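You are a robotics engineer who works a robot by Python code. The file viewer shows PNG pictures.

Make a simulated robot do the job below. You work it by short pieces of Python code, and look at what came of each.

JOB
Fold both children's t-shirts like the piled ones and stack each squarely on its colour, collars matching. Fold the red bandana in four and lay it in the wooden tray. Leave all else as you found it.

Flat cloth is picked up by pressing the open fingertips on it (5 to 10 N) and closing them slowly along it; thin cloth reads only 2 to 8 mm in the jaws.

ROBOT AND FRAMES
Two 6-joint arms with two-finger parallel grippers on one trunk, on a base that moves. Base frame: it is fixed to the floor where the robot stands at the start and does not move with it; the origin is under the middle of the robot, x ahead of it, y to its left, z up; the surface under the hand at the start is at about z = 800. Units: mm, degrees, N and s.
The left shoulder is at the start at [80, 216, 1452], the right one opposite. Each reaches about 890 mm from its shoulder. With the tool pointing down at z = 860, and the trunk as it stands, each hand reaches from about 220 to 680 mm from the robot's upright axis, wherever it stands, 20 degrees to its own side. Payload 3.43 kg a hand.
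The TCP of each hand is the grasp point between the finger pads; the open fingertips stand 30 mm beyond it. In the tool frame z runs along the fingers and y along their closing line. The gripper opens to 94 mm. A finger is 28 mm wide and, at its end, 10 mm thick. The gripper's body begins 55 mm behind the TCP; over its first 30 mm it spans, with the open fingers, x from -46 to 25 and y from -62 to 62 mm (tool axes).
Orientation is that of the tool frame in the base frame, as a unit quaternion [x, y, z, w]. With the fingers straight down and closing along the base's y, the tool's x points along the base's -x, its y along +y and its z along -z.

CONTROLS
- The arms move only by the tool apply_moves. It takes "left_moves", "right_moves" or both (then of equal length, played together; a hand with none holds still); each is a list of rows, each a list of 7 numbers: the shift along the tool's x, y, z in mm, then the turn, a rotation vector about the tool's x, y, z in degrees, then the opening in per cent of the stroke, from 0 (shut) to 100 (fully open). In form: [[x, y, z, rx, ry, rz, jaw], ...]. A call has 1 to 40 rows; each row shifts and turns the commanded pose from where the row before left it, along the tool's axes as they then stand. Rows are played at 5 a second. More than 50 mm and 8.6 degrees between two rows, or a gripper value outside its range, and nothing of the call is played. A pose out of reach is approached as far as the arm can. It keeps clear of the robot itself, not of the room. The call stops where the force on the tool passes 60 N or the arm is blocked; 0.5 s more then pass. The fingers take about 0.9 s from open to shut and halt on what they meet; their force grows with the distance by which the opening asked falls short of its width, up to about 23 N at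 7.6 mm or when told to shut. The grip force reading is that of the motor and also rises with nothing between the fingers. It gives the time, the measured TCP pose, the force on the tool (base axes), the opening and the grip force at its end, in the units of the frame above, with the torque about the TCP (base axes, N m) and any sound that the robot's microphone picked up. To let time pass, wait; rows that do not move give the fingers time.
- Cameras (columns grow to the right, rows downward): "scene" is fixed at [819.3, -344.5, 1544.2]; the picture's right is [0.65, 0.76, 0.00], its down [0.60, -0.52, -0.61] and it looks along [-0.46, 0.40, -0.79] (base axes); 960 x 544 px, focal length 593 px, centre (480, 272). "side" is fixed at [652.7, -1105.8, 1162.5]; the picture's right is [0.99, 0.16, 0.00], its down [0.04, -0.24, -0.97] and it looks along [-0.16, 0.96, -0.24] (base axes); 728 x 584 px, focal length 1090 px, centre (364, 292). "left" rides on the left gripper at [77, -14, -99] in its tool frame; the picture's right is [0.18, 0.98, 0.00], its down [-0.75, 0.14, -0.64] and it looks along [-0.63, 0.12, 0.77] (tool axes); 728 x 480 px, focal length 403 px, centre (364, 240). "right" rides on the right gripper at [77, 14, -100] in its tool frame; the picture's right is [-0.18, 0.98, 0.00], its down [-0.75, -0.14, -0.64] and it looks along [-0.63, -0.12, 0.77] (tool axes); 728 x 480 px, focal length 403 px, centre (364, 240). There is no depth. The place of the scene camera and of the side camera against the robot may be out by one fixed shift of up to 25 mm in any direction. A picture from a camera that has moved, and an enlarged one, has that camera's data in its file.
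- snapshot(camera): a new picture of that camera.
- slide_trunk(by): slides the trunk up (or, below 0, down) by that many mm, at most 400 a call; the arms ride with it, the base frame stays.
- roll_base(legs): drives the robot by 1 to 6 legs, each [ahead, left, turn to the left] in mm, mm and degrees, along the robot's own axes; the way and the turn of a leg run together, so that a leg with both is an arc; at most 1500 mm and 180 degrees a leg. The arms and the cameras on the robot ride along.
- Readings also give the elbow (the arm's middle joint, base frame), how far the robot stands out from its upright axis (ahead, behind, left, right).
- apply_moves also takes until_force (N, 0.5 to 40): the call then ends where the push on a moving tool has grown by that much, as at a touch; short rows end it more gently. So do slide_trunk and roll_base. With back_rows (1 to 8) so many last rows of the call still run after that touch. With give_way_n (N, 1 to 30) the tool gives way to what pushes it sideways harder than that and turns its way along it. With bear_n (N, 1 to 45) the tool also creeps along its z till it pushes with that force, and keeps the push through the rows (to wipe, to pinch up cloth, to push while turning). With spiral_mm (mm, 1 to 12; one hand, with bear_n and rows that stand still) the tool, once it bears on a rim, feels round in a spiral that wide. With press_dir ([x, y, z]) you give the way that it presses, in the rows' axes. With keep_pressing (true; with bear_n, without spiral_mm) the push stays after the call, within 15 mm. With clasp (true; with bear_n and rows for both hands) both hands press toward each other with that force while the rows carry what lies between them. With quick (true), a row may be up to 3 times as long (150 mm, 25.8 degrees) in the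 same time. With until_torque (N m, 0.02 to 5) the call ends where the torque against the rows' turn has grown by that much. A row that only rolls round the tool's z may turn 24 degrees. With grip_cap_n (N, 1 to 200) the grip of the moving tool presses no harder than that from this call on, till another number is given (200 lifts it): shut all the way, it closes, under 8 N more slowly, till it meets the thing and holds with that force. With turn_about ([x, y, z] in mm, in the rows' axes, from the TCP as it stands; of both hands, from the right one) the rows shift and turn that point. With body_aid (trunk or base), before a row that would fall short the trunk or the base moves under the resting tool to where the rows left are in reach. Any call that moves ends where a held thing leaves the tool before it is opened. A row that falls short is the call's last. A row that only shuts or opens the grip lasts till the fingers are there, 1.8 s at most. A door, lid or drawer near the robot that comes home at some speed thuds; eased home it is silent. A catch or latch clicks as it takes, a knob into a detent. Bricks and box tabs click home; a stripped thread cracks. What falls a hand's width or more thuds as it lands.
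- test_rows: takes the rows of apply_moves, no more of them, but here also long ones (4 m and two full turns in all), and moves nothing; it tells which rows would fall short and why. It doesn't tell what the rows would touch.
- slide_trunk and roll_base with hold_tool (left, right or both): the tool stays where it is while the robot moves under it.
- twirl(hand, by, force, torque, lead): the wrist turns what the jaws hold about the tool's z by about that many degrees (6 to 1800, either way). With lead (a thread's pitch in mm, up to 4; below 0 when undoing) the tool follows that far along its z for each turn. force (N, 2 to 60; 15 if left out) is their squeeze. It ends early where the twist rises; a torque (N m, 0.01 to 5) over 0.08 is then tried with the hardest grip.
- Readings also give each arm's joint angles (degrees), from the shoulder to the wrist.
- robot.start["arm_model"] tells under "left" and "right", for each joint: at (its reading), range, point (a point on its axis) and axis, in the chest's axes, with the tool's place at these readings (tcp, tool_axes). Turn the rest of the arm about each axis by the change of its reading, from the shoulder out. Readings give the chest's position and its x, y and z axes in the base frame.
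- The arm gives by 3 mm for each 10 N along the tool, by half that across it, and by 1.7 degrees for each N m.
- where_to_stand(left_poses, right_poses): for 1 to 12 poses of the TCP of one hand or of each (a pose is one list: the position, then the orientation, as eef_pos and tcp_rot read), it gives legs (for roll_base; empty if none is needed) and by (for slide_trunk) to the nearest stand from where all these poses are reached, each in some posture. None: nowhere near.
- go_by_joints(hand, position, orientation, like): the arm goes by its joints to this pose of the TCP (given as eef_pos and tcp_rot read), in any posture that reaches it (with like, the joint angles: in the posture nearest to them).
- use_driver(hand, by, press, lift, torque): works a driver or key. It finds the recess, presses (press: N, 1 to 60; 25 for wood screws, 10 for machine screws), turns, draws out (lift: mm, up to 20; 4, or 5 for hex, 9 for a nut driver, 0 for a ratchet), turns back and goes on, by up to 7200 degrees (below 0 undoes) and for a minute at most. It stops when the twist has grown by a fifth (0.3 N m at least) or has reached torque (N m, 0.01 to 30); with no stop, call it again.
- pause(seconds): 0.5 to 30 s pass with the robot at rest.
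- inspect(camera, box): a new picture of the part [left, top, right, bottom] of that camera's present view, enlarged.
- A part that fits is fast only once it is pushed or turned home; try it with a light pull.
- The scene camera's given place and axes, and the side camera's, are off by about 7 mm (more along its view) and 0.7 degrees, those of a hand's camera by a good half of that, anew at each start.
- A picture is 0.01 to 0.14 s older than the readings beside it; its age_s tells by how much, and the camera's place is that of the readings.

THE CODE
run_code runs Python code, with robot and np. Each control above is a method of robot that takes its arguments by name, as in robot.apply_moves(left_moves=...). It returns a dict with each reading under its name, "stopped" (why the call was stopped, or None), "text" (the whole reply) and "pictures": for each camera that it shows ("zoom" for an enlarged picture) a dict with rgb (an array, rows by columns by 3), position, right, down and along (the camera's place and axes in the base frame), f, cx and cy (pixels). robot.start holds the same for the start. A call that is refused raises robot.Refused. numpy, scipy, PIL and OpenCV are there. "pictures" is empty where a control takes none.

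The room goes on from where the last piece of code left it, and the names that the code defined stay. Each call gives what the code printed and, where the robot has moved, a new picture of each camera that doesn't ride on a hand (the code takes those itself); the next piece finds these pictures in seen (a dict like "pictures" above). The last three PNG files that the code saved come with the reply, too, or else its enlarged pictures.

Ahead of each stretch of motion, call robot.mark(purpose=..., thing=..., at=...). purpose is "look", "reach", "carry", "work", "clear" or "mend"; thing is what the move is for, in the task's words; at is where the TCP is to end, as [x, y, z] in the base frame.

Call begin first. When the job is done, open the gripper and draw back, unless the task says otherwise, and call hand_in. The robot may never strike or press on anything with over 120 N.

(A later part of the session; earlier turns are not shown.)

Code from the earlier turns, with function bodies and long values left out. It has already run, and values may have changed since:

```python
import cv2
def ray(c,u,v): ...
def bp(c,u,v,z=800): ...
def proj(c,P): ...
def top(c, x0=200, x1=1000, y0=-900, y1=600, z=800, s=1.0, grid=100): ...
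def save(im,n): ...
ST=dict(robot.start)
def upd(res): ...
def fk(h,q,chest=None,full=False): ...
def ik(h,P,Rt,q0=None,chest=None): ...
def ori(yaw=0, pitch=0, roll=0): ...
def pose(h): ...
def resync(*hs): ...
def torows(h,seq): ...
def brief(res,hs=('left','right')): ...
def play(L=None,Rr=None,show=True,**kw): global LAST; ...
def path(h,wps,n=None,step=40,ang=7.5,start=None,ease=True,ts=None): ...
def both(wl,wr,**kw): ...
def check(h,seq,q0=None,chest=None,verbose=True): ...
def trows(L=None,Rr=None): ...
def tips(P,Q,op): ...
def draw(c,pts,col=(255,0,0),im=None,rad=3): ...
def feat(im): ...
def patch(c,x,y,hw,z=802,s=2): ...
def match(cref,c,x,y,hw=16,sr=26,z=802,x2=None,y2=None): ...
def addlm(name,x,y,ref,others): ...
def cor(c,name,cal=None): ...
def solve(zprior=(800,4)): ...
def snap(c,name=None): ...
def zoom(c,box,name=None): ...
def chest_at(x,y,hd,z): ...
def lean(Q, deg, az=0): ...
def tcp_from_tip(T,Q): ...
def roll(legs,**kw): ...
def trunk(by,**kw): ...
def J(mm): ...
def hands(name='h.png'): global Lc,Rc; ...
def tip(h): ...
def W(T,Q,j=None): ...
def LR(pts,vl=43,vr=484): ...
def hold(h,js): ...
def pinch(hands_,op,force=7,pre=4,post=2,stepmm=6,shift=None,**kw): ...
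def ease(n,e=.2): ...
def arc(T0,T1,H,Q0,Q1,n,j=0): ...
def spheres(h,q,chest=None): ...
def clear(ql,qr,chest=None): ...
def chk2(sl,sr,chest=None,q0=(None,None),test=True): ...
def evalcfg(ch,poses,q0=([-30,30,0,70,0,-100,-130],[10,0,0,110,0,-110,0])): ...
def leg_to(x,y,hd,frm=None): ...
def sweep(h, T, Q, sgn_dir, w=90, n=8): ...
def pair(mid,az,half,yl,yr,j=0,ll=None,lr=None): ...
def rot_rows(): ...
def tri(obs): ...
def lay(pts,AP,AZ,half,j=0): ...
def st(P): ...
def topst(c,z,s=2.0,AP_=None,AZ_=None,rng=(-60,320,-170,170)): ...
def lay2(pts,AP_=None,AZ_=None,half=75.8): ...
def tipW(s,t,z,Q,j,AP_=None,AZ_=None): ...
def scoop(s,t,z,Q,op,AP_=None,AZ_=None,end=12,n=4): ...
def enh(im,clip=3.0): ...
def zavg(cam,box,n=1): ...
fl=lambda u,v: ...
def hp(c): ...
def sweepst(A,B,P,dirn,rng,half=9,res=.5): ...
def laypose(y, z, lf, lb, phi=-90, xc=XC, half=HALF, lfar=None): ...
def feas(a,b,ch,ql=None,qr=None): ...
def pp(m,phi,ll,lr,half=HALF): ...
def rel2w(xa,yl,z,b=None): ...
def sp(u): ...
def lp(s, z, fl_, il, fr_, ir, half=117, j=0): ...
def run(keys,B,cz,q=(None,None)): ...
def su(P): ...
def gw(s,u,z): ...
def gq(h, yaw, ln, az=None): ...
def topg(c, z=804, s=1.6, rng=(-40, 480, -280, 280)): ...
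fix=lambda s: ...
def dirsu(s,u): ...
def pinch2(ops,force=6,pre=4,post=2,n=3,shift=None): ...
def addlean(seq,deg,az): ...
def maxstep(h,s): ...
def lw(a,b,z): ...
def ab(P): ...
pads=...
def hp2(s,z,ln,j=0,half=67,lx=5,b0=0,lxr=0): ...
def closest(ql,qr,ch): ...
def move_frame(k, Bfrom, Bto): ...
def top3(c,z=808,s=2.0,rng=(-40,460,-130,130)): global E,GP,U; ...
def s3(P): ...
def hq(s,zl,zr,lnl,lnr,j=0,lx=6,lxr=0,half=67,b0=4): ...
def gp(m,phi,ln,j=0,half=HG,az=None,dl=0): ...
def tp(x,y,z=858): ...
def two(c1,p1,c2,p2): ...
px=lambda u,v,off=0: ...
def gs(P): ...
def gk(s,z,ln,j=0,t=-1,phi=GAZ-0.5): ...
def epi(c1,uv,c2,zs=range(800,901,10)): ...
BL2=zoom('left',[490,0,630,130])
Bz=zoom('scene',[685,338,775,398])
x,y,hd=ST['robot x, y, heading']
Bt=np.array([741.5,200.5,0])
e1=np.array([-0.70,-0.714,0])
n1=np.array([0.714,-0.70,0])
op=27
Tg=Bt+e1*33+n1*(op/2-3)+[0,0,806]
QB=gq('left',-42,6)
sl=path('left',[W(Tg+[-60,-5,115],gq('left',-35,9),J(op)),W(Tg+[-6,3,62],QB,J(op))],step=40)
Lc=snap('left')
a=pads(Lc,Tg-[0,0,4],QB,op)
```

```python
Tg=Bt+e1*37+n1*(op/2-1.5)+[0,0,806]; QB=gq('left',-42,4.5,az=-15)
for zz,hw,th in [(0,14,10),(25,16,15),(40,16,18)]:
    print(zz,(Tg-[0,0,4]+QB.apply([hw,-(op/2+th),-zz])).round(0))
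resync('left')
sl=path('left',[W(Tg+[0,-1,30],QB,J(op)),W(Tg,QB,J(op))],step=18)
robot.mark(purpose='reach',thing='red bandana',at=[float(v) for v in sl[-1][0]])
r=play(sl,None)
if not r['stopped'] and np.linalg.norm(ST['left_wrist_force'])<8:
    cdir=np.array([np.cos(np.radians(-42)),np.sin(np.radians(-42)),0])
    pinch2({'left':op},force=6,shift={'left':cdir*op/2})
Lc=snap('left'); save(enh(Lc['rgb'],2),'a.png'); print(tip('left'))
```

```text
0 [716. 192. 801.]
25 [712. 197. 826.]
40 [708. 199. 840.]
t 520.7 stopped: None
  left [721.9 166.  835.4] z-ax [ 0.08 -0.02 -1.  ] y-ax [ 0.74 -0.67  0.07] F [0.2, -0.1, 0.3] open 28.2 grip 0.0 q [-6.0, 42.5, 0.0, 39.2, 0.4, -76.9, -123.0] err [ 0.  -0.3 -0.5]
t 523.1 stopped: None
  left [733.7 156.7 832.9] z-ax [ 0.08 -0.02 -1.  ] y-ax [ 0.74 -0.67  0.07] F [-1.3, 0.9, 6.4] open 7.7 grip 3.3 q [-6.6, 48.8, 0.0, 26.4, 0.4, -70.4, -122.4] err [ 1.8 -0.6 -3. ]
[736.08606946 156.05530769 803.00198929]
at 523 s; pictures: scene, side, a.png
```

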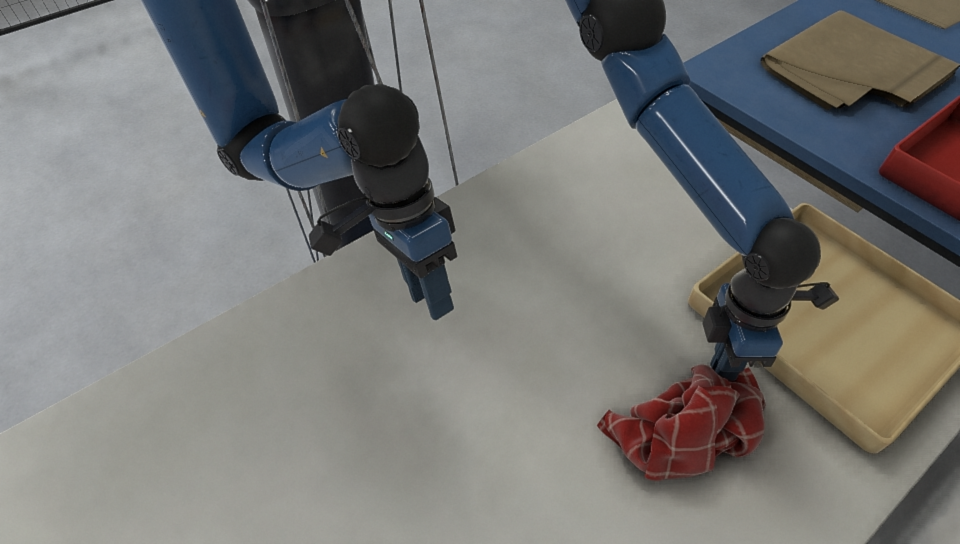

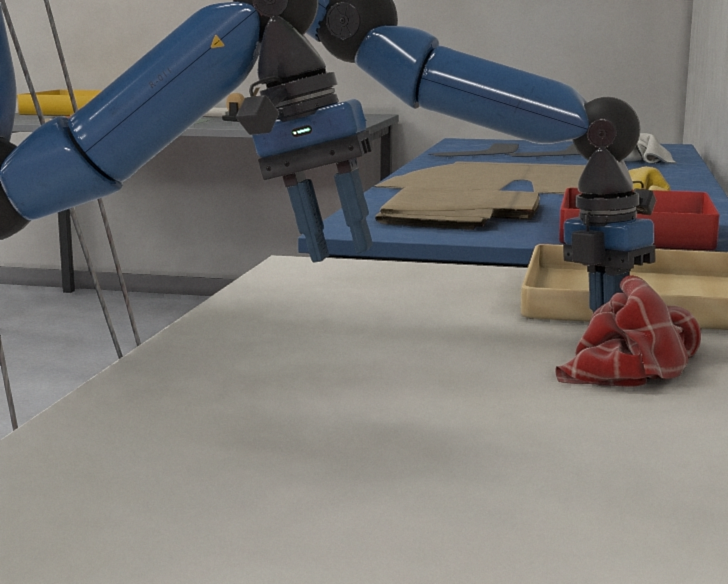

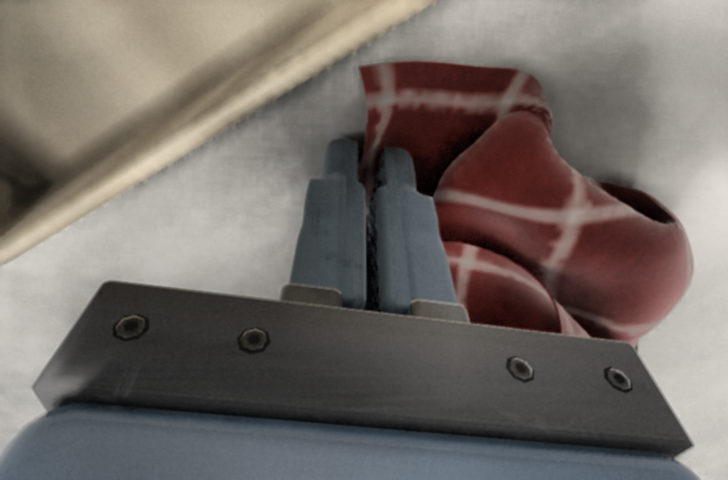

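```python
z=zoom('left',[300,50,460,230]); save(enh(z['rgb'],3),'a.png')
r=upd(robot.pause(seconds=0.5)); brief(r,('left',))
z=zoom('left',[300,50,460,230]); save(enh(z['rgb'],3),'b.png')
```

```text
t 523.6 stopped: None
  left [733.7 156.7 832.9] z-ax [ 0.08 -0.02 -1.  ] y-ax [ 0.74 -0.67  0.07] F [-1.0, 0.9, 6.0] open 7.7 grip 3.3 q [-6.6, 48.7, 0.0, 26.4, 0.4, -70.4, -122.4] err [-0.3  0.1  3.6]
at 524 s; pictures: scene, side, a.png, b.png
```

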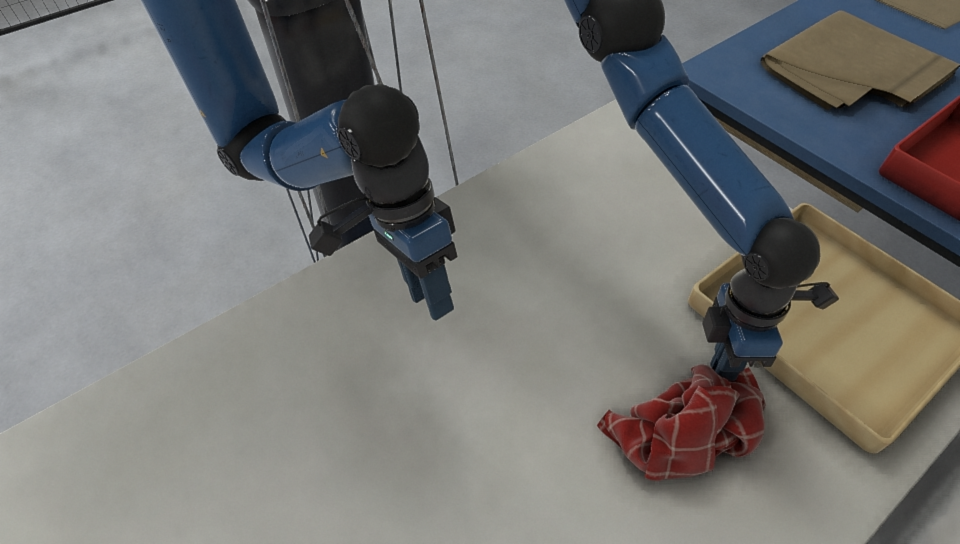

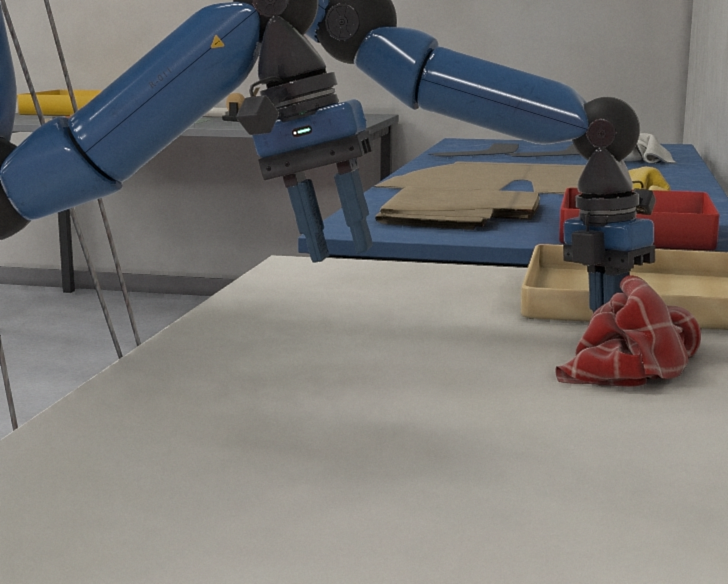

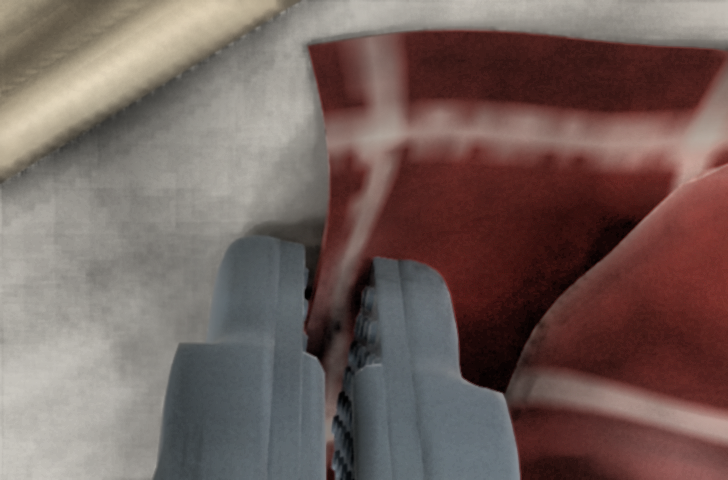

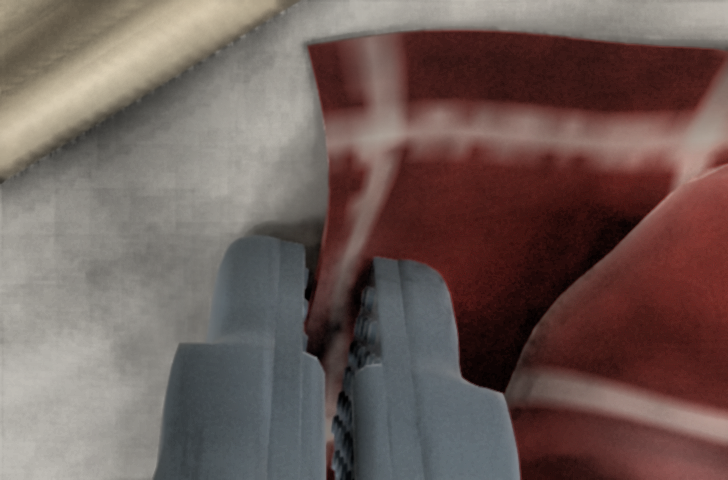

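```python
T0=tip('left')
for zt,xt,ln,az in [(1380,600,70,-15),(1380,620,80,-15),(1380,640,70,-15),(1380,640,60,-15)]:
    wp=[W(T0+[-3,-2,25],QB,0),W(T0+[-25,-15,130],gq('left',-38,14,az=-15),0),W([(xt+700)/2,115,1150],gq('left',-25,ln*.6,az=az),0),W([xt,100,zt],gq('left',-15,ln,az=az),0)]
    sl=path('left',wp,step=30,ang=6)
    print(zt,xt,ln); check('left',sl)
```

```text
1380 600 70
left n 20 worst 7.9 min [ -19.   27.    0.   30.   -8. -115. -122.] max [ -7.  48.   0. 143.   2. -73. -91.] maxstep 14.6
1380 620 80
left n 20 worst 0.0 min [ -18.   24.    0.   30.   -6. -102. -122.] max [ -7.  48.   0. 143.   2. -73. -90.] maxstep 14.4
1380 640 70
left n 20 worst 0.0 min [ -16.   28.    0.   30.   -5. -112. -122.] max [ -7.  48.   0. 136.   2. -73. -90.] maxstep 14.4
1380 640 60
left n 20 worst 22.6 min [ -16.   30.    0.   30.   -5. -115. -122.] max [ -7.  49.   0. 131.   2. -73. -90.] maxstep 14.5
at 524 s; pictures: none, as the robot has not moved
```

```python
wp=[W(T0+[-3,-2,25],QB,0),W(T0+[-25,-15,130],gq('left',-38,14,az=-15),0),W([660,115,1150],gq('left',-25,48,az=-15),0),W([620,100,1380],gq('left',-15,78,az=-15),0)]
sl=path('left',wp,step=28,ang=6); print(len(sl),maxstep('left',sl))
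robot.mark(purpose='carry',thing='red bandana',at=[float(v) for v in sl[-1][0]])
r=play(sl[:5],None)
if not r['stopped'] and ST['left_opening']>0.8:
    r=play(sl[5:],None)
Lc=snap('left'); save(enh(Lc['rgb'],2),'a.png')
```

```text
21 (np.float64(29.8), np.float64(4.9))
t 524.9 stopped: stopped in row 4 (left hand): the held thing left the tool; the commanded pose is now the measured one
  left [717.7 149.  910.1] z-ax [ 0.15 -0.04 -0.99] y-ax [ 0.75 -0.64  0.14] F [0.2, -0.6, -0.4] open 0.0 grip 12.3 q [-7.5, 36.4, 0.0, 63.5, 0.8, -90.8, -119.5] err [ 10.5   4.8 -41.4]
at 525 s; pictures: scene, side, a.png
```

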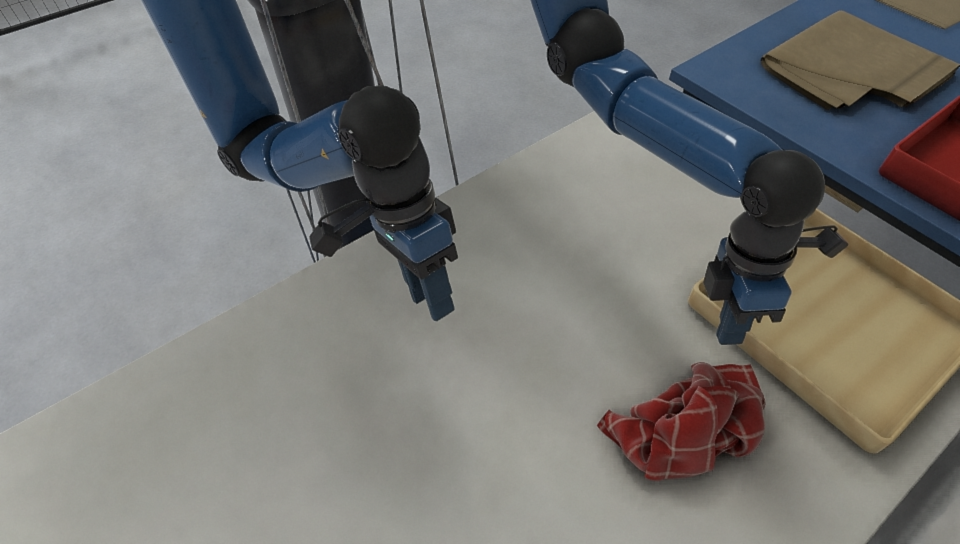

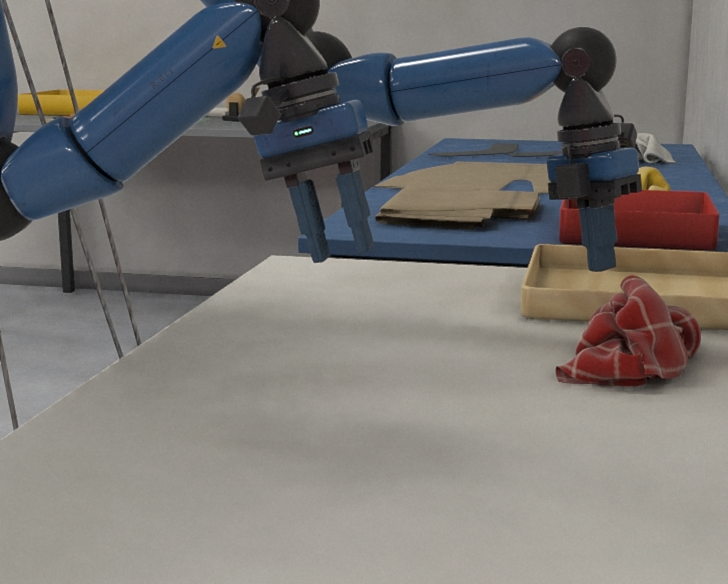

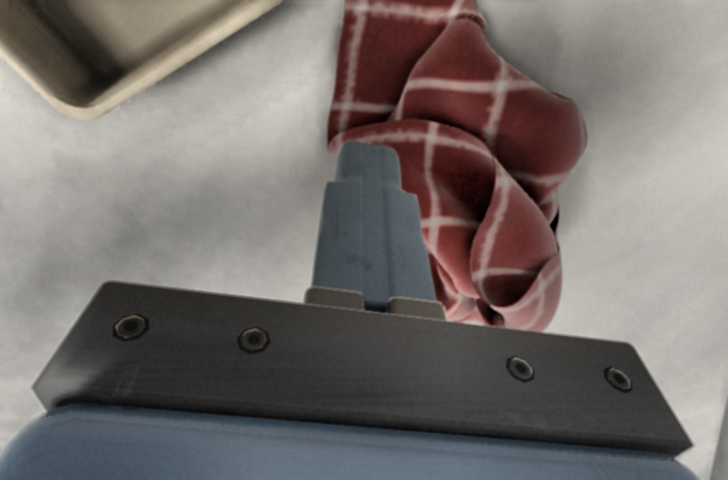

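```python
resync('left')
Bz=zoom('scene',[685,345,785,410]); 
save(np.hstack([enh(top(Bz,680,810,110,220,z=803,s=6,grid=10),2),enh(top(Lc,680,810,110,220,z=803,s=6,grid=10),2)]),'a.png')
save(enh(Bz['rgb'],2),'b.png')
```

```text
at 525 s; pictures: a.png, b.png
```

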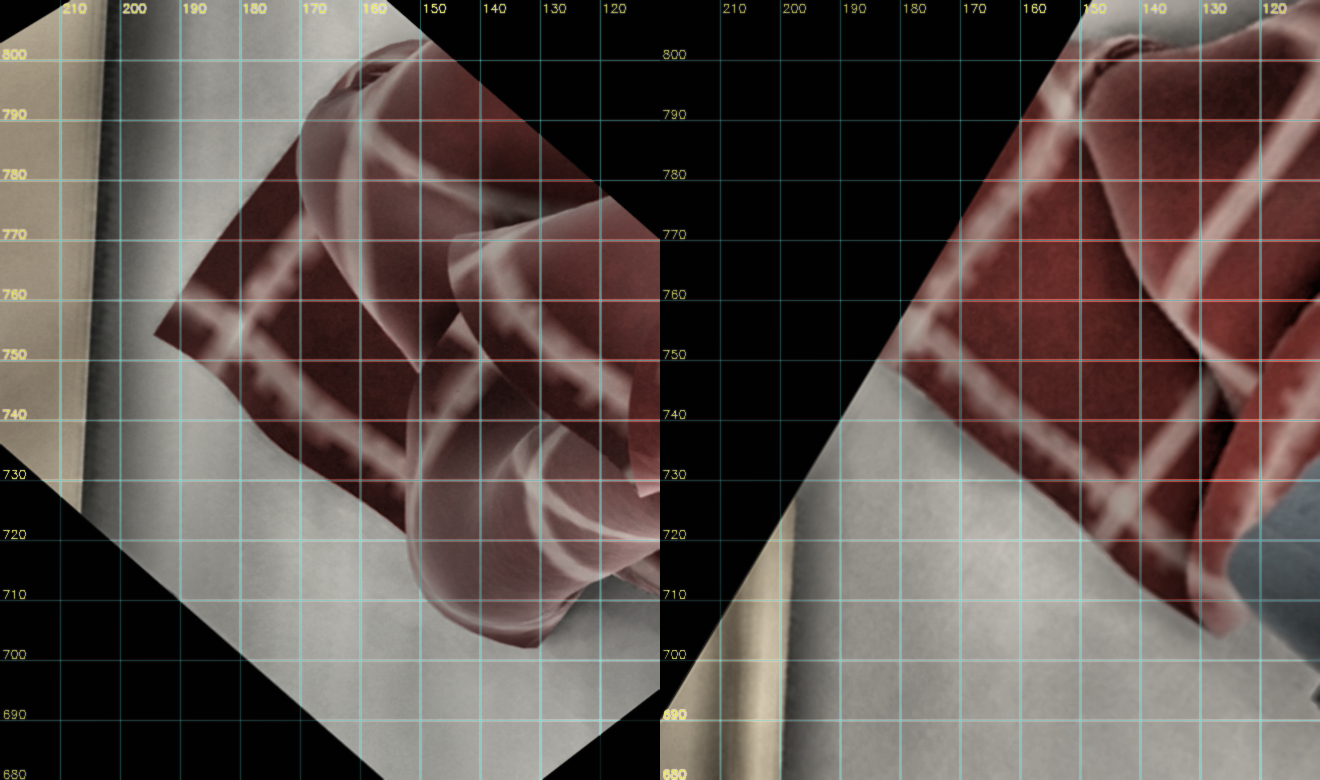

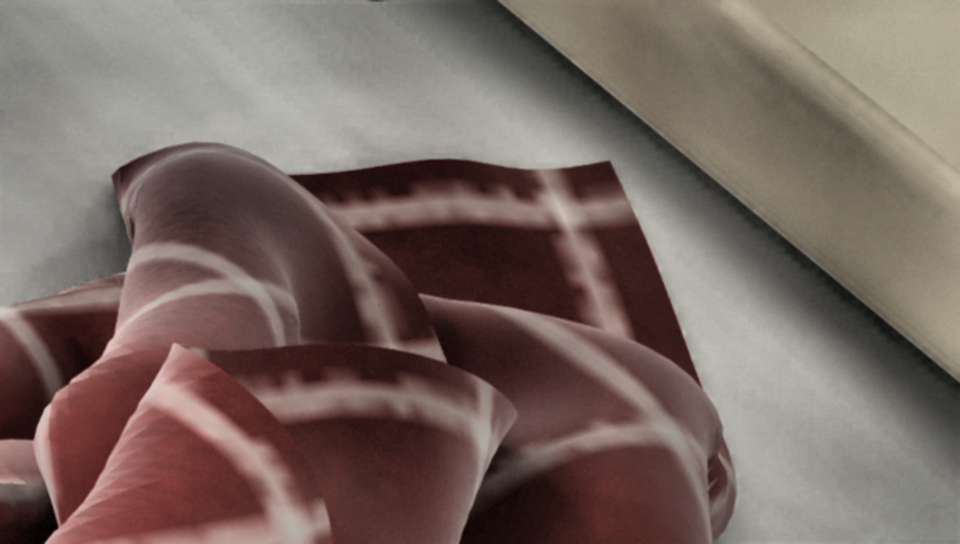

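```python
Bt=np.array([755,191,0]); e1=np.array([-0.64,-0.768,0]); n1=np.array([0.768,-0.64,0]); op=28
Tg=Bt+e1*27+n1*(op/2-1.5)+[0,0,806]; QB=gq('left',-40,1.2)
x,y,hd=ST['robot x, y, heading']; q0=np.array(ST['left_joint angles'],float)
for cz in (1365,1340,1320,1300):
    for T in (Tg+n1*op/2-[0,0,6],Tg+[0,0,70-(1365-cz)]):
        k=W(T,QB); q,e=ik('left',k[0],k[1],q0,chest_at(x,y,hd,cz)); print(cz,round(e,1),np.round(q))
for zz,hw,th in [(0,14,10),(25,16,15),(40,16,18)]:
    print(zz,(Tg-[0,0,4]+QB.apply([hw,-(op/2+th),-zz])).round(0))
```

```text
1365 23.6 [  -7.   56.    0.   12.    1.  -63. -120.]
1365 0.0 [  -6.   52.    0.   34.    1.  -85. -121.]
1340 15.0 [  -7.   58.    0.   12.    1.  -67. -120.]
1340 0.0 [  -6.   52.    0.   34.    1.  -85. -121.]
1320 8.7 [  -7.   60.    0.   12.    1.  -70. -120.]
1320 0.0 [  -6.   52.    0.   34.    1.  -85. -121.]
1300 2.8 [  -7.   61.    0.   12.    1.  -72. -120.]
1300 0.0 [  -6.   52.    0.   34.    1.  -85. -121.]
0 [738. 188. 801.]
25 [735. 193. 826.]
40 [732. 196. 841.]
at 525 s; pictures: none, as the robot has not moved
```

```python
k=W(Tg+n1*4-[0,0,6],QB); q,e=ik('left',k[0],k[1],q0,chest_at(x,y,hd,1290)); print(round(e,1),np.round(q))
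sl=path('left',[W(Tg+[0,0,100],QB,J(op))],n=4); print(check('left',sl)[0],maxstep('left',sl))
robot.mark(purpose='mend',thing='red bandana',at=[float(v) for v in tcp_from_tip(Tg,QB)])
play(sl,None); trunk(-75)
Lc=snap('left'); a=pads(Lc,Tg-[0,0,4],QB,op); save(cv2.resize(a,None,fx=1.5,fy=1.5),'a.png'); print(tip('left'),Tg,ST['right_elbow'] if 'right_elbow' in ST else [k for k in ST if 'elbow' in k])
```

```text
0.0 [  -7.   54.    0.   30.    1.  -83. -121.]
left n 4 worst 0.0 min [  -7.   38.    0.   44.    1.  -93. -121.] max [  -6.   50.    0.   61.    1.  -91. -120.] maxstep 6.8
5.904464696088583e-13 (np.float64(13.8), np.float64(2.6))
t 526.2 stopped: None
  left [746.4 163.3 936.1] z-ax [ 0.01 -0.01 -1.  ] y-ax [ 0.76 -0.65  0.02] F [-0.2, -0.2, -0.6] open 28.5 grip 0.1 q [-5.8, 49.5, 0.0, 44.2, 0.6, -92.8, -121.2] err [-0.4  0.6  0.1]
None [40.4, 51.1, 1290.2] [746.7, 162.7, 862.0] [462.7, -125.1, 897.9]
[747.199442   162.33651855 832.00636003] [747.32  162.264 806.   ] [141.0, -163.0, 928.0]
at 528 s; pictures: scene, side, a.png
```

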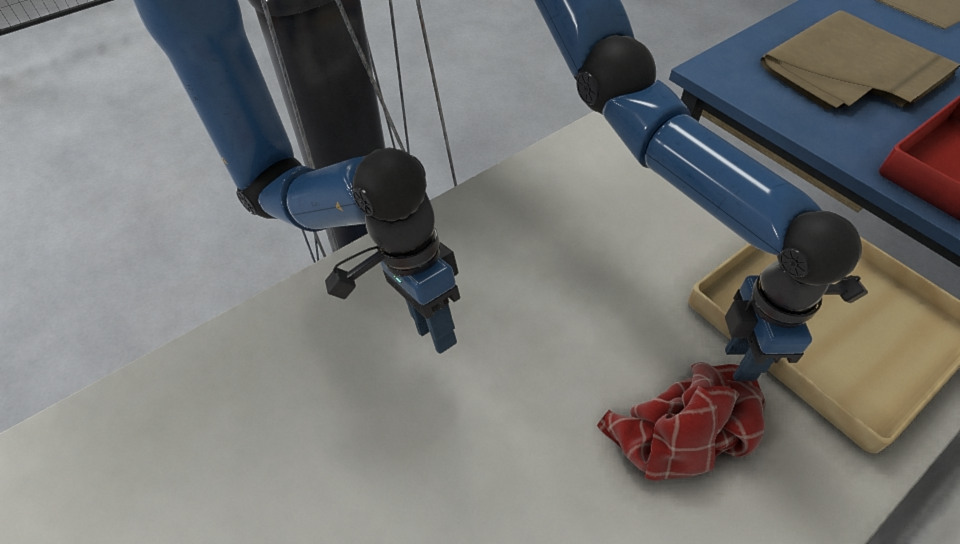

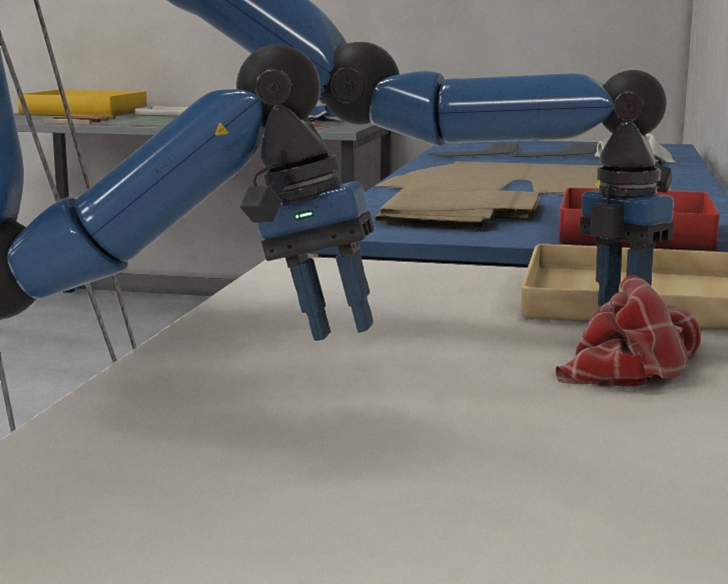

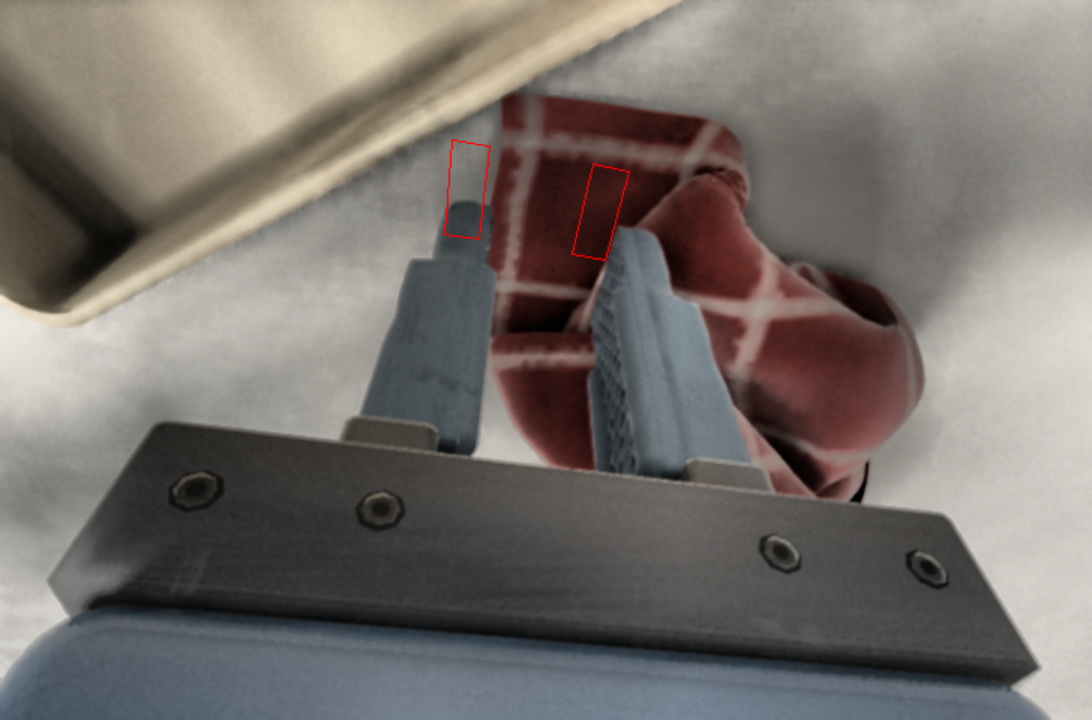

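```python
resync('left')
sl=path('left',[W(Tg+n1*0.5,QB,J(op))],n=3)
r=play(sl,None)
if not r['stopped'] and np.linalg.norm(ST['left_wrist_force'])<8:
    pinch2({'left':op},force=8,shift={'left':n1*4})
z=zoom('left',[300,50,460,230]); save(enh(z['rgb'],3),'a.png'); print(tip('left'))
```

```text
t 528.7 stopped: None
  left [746.9 162.8 835.4] z-ax [ 0.02 -0.02 -1.  ] y-ax [ 0.77 -0.64  0.03] F [1.6, 0.1, -0.1] open 28.5 grip 0.1 q [-5.8, 50.0, 0.0, 38.5, 0.8, -87.2, -120.8] err [-0.3  0.5 -0.6]
t 532.1 stopped: None
  left [751.1 159.3 832.5] z-ax [ 0.02 -0.02 -1.  ] y-ax [ 0.77 -0.64  0.03] F [-0.7, 0.9, 8.0] open 0.0 grip 10.3 q [-6.0, 52.4, 0.0, 33.1, 1.0, -84.2, -120.6] err [ 0.8 -0.5 -3.5]
[751.78313926 158.69360449 802.5139098 ]
at 532 s; pictures: scene, side, a.png
```

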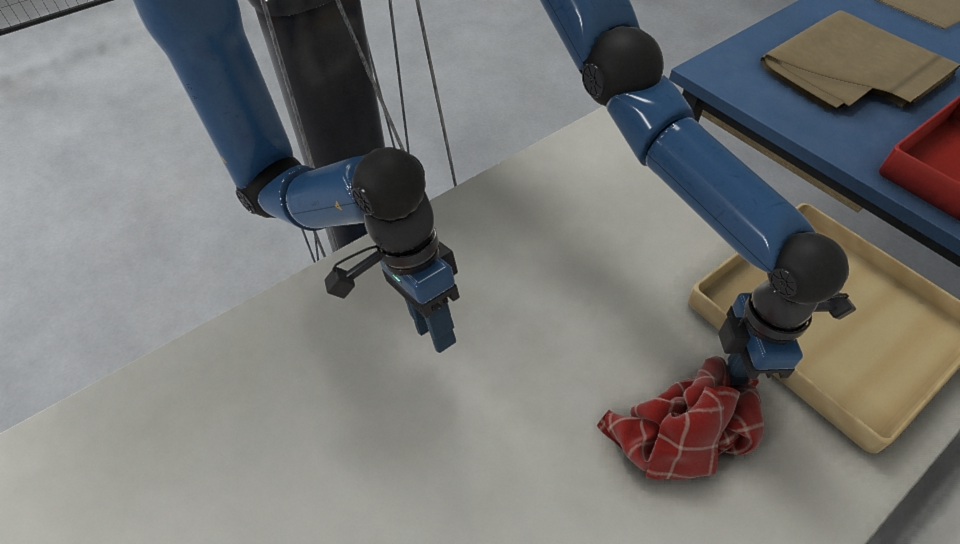

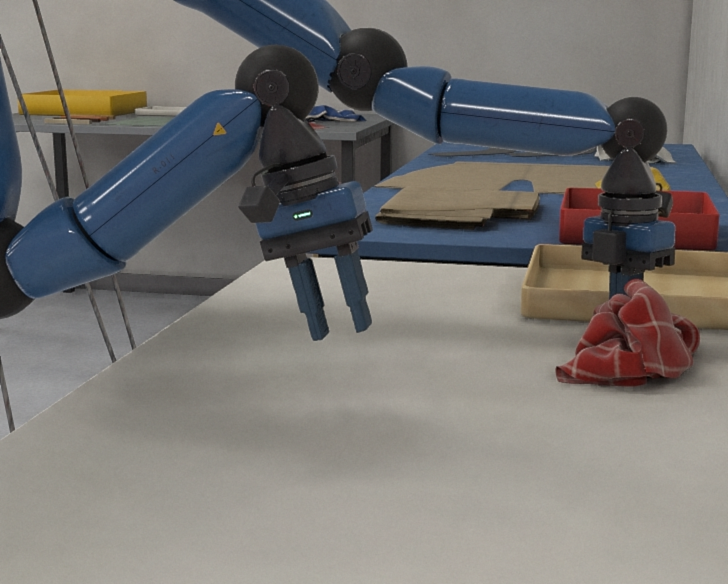

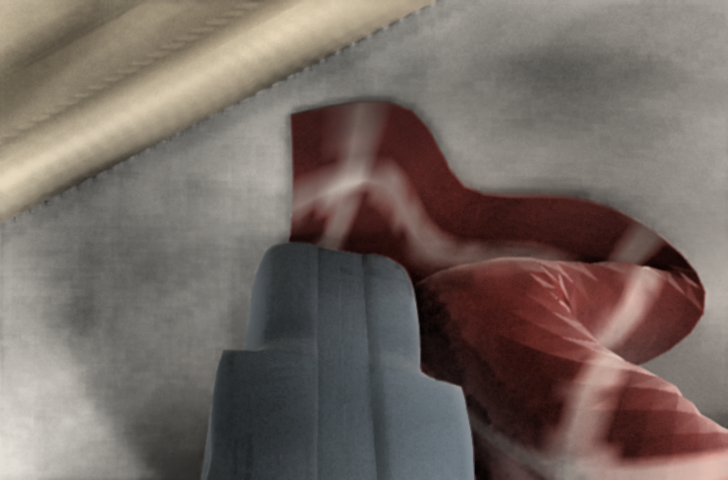

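```python
T0=tip('left')
sl=path('left',[W(T0+[-3,-1,25],QB,0)],n=3)
robot.mark(purpose='carry',thing='red bandana',at=[float(v) for v in sl[-1][0]])
r=play(sl,None)
z=zoom('left',[260,20,500,260]); save(enh(z['rgb'],3),'a.png'); print(tip('left'))
```

```text
t 533.3 stopped: None
  left [747.7 158.5 857.1] z-ax [ 0.01 -0.01 -1.  ] y-ax [ 0.76 -0.64  0.01] F [1.4, 0.2, -0.2] open 0.0 grip 10.4 q [-6.3, 50.5, 0.0, 41.4, 0.4, -91.4, -120.7] err [-0.6  0.4 -0.4]
[747.96055859 158.22433309 827.10239815]
at 533 s; pictures: scene, side, a.png
```

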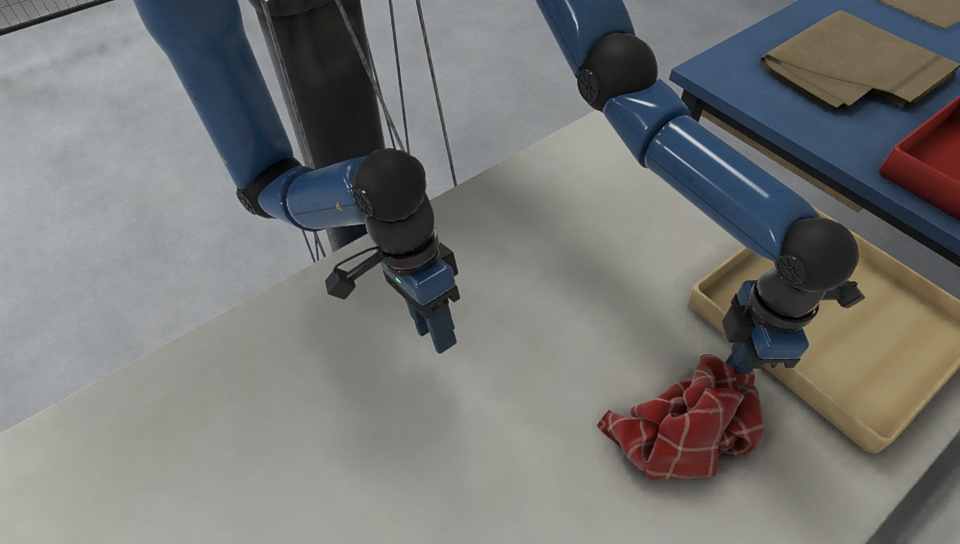

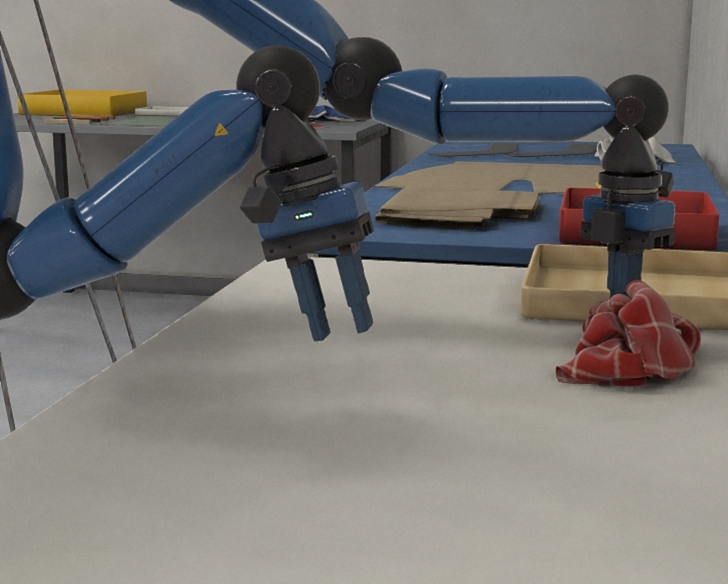

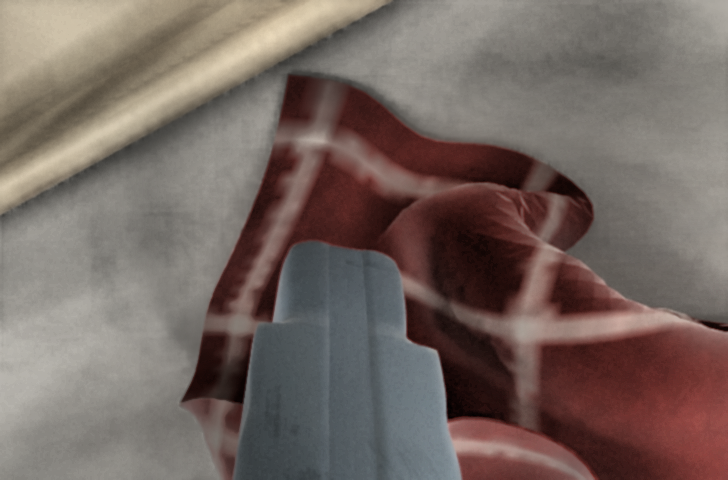

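```python
resync('left'); Lc=snap('left')
Bz=zoom('scene',[680,335,790,410]); 
save(np.hstack([enh(top(Bz,680,810,110,220,z=803,s=6,grid=10),2),enh(top(Lc,680,810,110,220,z=803,s=6,grid=10),2)]),'a.png')
Sz=zoom('scene',[585,335,785,495]); save(enh(Sz['rgb'],2),'b.png')
```

```text
at 533 s; pictures: a.png, b.png
```

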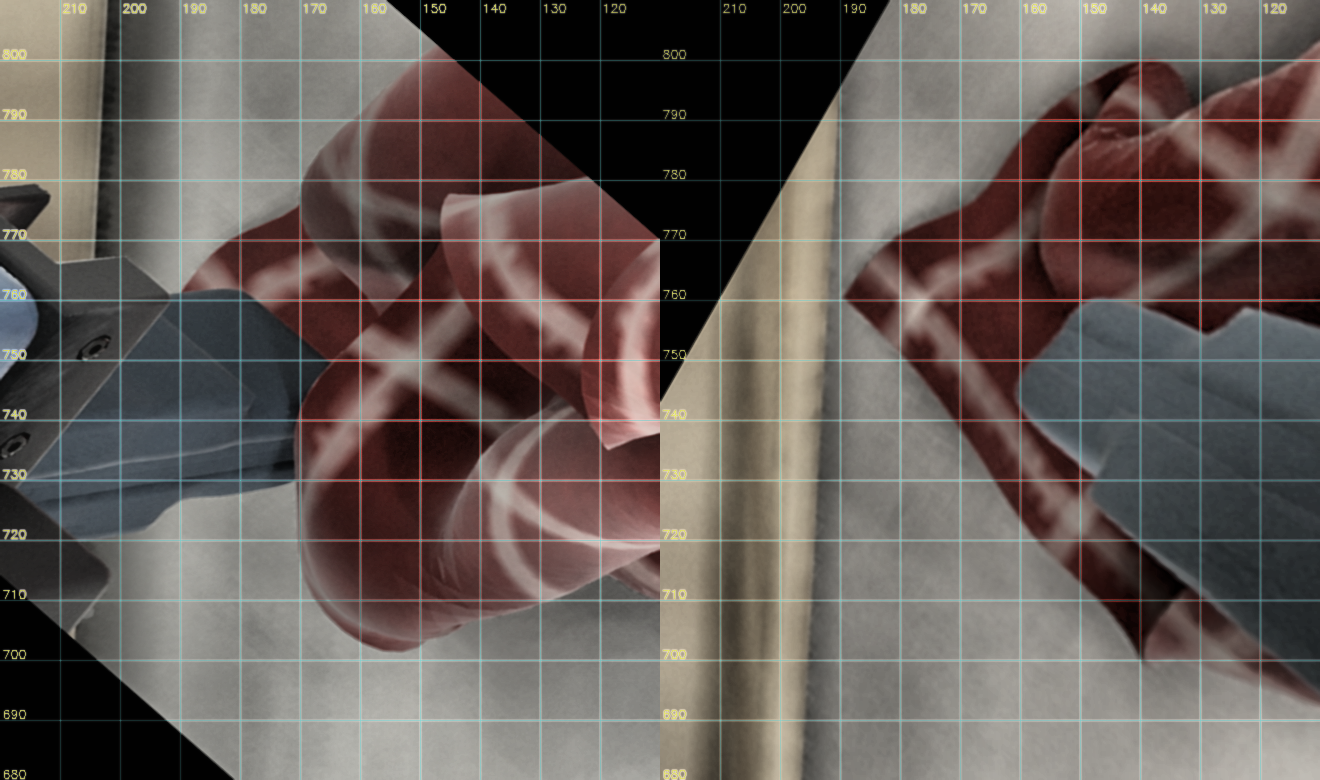

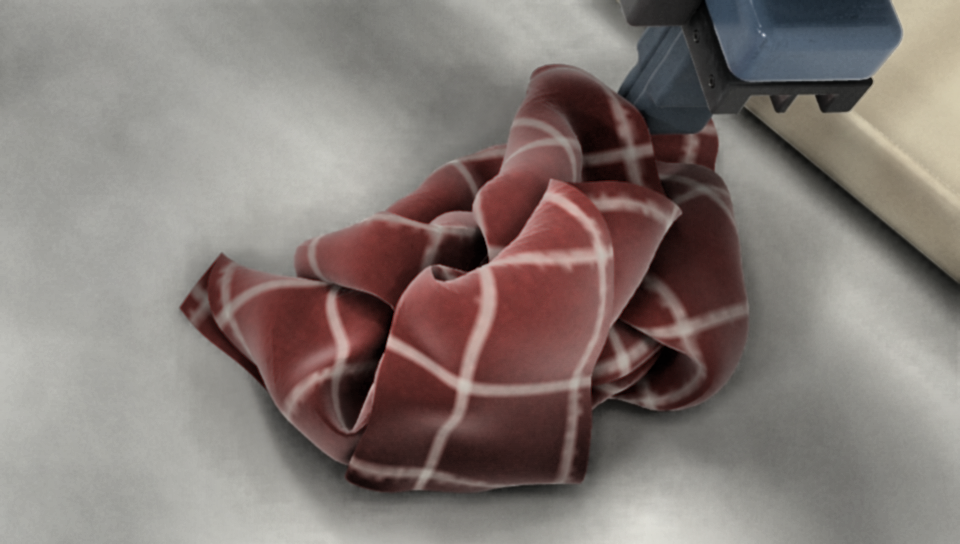

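```python
Bt=np.array([760.5,189,0]); e1=np.array([-0.79,-0.613,0]); n1=np.array([0.613,-0.79,0]); op=32
Tg=Bt+e1*29+n1*9+[0,0,806]; QB=gq('left',37.7,0)
sl=path('left',[W(Tg+[0,2,36],gq('left',5,0),0),W(Tg+[0,1,30],gq('left',30,0),J(op)),W(Tg+[0,0,16],QB,J(op))],step=30,ang=8); sl=fix(sl)
print(check('left',sl)[0],maxstep('left',sl))
robot.mark(purpose='mend',thing='red bandana',at=[float(v) for v in tcp_from_tip(Tg,QB)])
play(sl,None)
Lc=snap('left'); a=pads(Lc,Tg-[0,0,4],QB,op); save(cv2.resize(a,None,fx=1.5,fy=1.5),'a.png'); print(tip('left'),Tg)
```

```text
left n 11 worst 0.0 min [  -6.   49.    0.   42.    0.  -96. -118.] max [ -6.  50.   0.  46.   0. -92. -43.] maxstep 8.2
1.0571314236455686e-11 (np.float64(9.0), np.float64(8.2))
t 536.5 stopped: None
  left [742.9 164.5 852.8] z-ax [ 0.  0. -1.] y-ax [0.79 0.61 0.  ] F [1.1, -0.7, -0.2] open 32.3 grip 0.1 q [-6.0, 49.4, 0.0, 42.8, -0.2, -92.1, -43.5] err [-0.2  0.4  0.8]
[743.00701953 164.58101534 822.80030028] [743.107 164.113 806.   ]
at 537 s; pictures: scene, side, a.png
```

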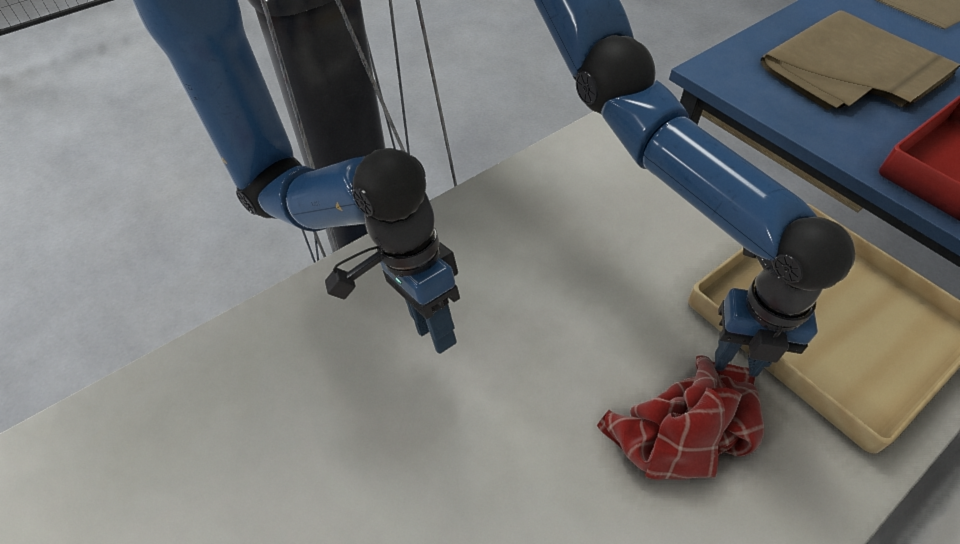

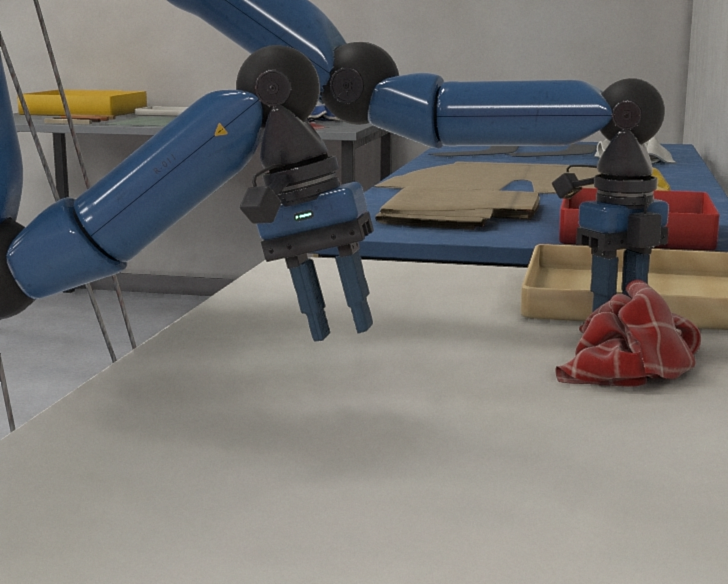

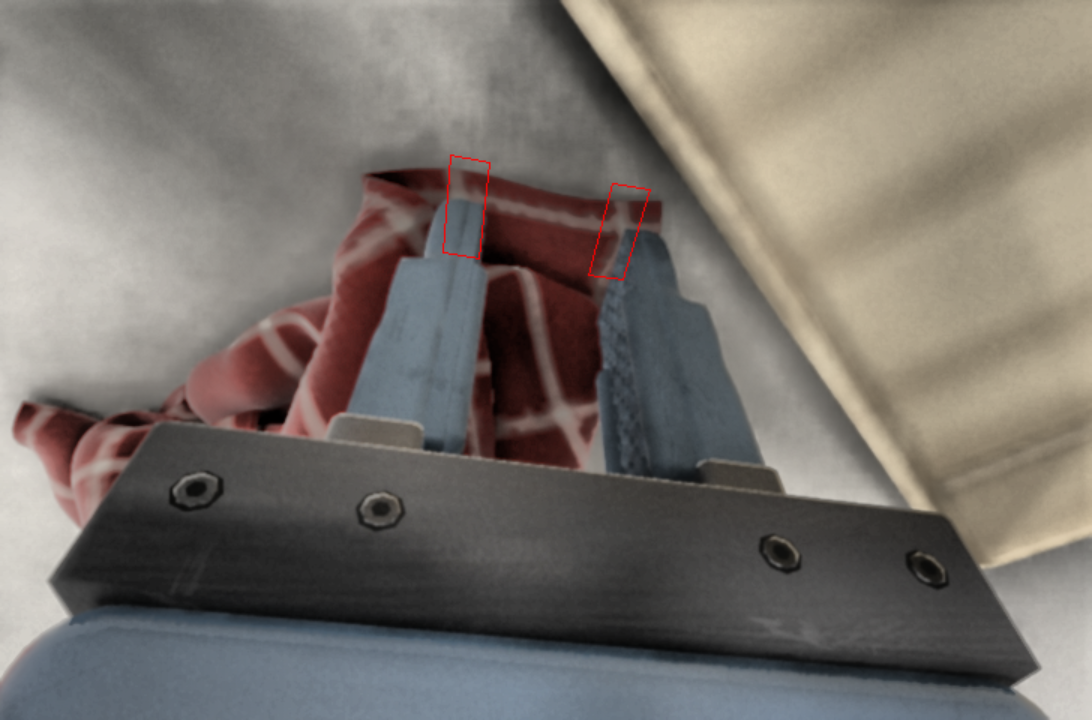

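```python
resync('left')
Tg=Bt+e1*26.5+n1*7+[0,0,806]
sl=path('left',[W(Tg,QB,J(op))],n=3)
r=play(sl,None)
if not r['stopped'] and np.linalg.norm(ST['left_wrist_force'])<8:
    pinch2({'left':op},force=7,shift={'left':-e1*0})
z=zoom('left',[260,60,500,260]); save(enh(z['rgb'],3),'a.png'); print(tip('left'))
```

```text
t 537.5 stopped: None
  left [743.9 167.2 835.7] z-ax [ 0.  0. -1.] y-ax [0.79 0.61 0.  ] F [1.2, -1.5, 0.4] open 32.3 grip 0.1 q [-5.7, 50.3, 0.0, 38.1, -0.1, -88.3, -43.3] err [ 0.  -0.  -0.3]
t 540.8 stopped: None
  left [744.7 167.  832.7] z-ax [ 0.  0. -1.] y-ax [0.79 0.61 0.  ] F [1.5, 0.0, 5.2] open 2.2 grip 20.9 q [-5.7, 51.0, 0.0, 36.1, -0.1, -86.9, -43.3] err [ 0.8 -0.2 -3.3]
[744.83415879 167.00107999 802.7003    ]
at 541 s; pictures: scene, side, a.png
```

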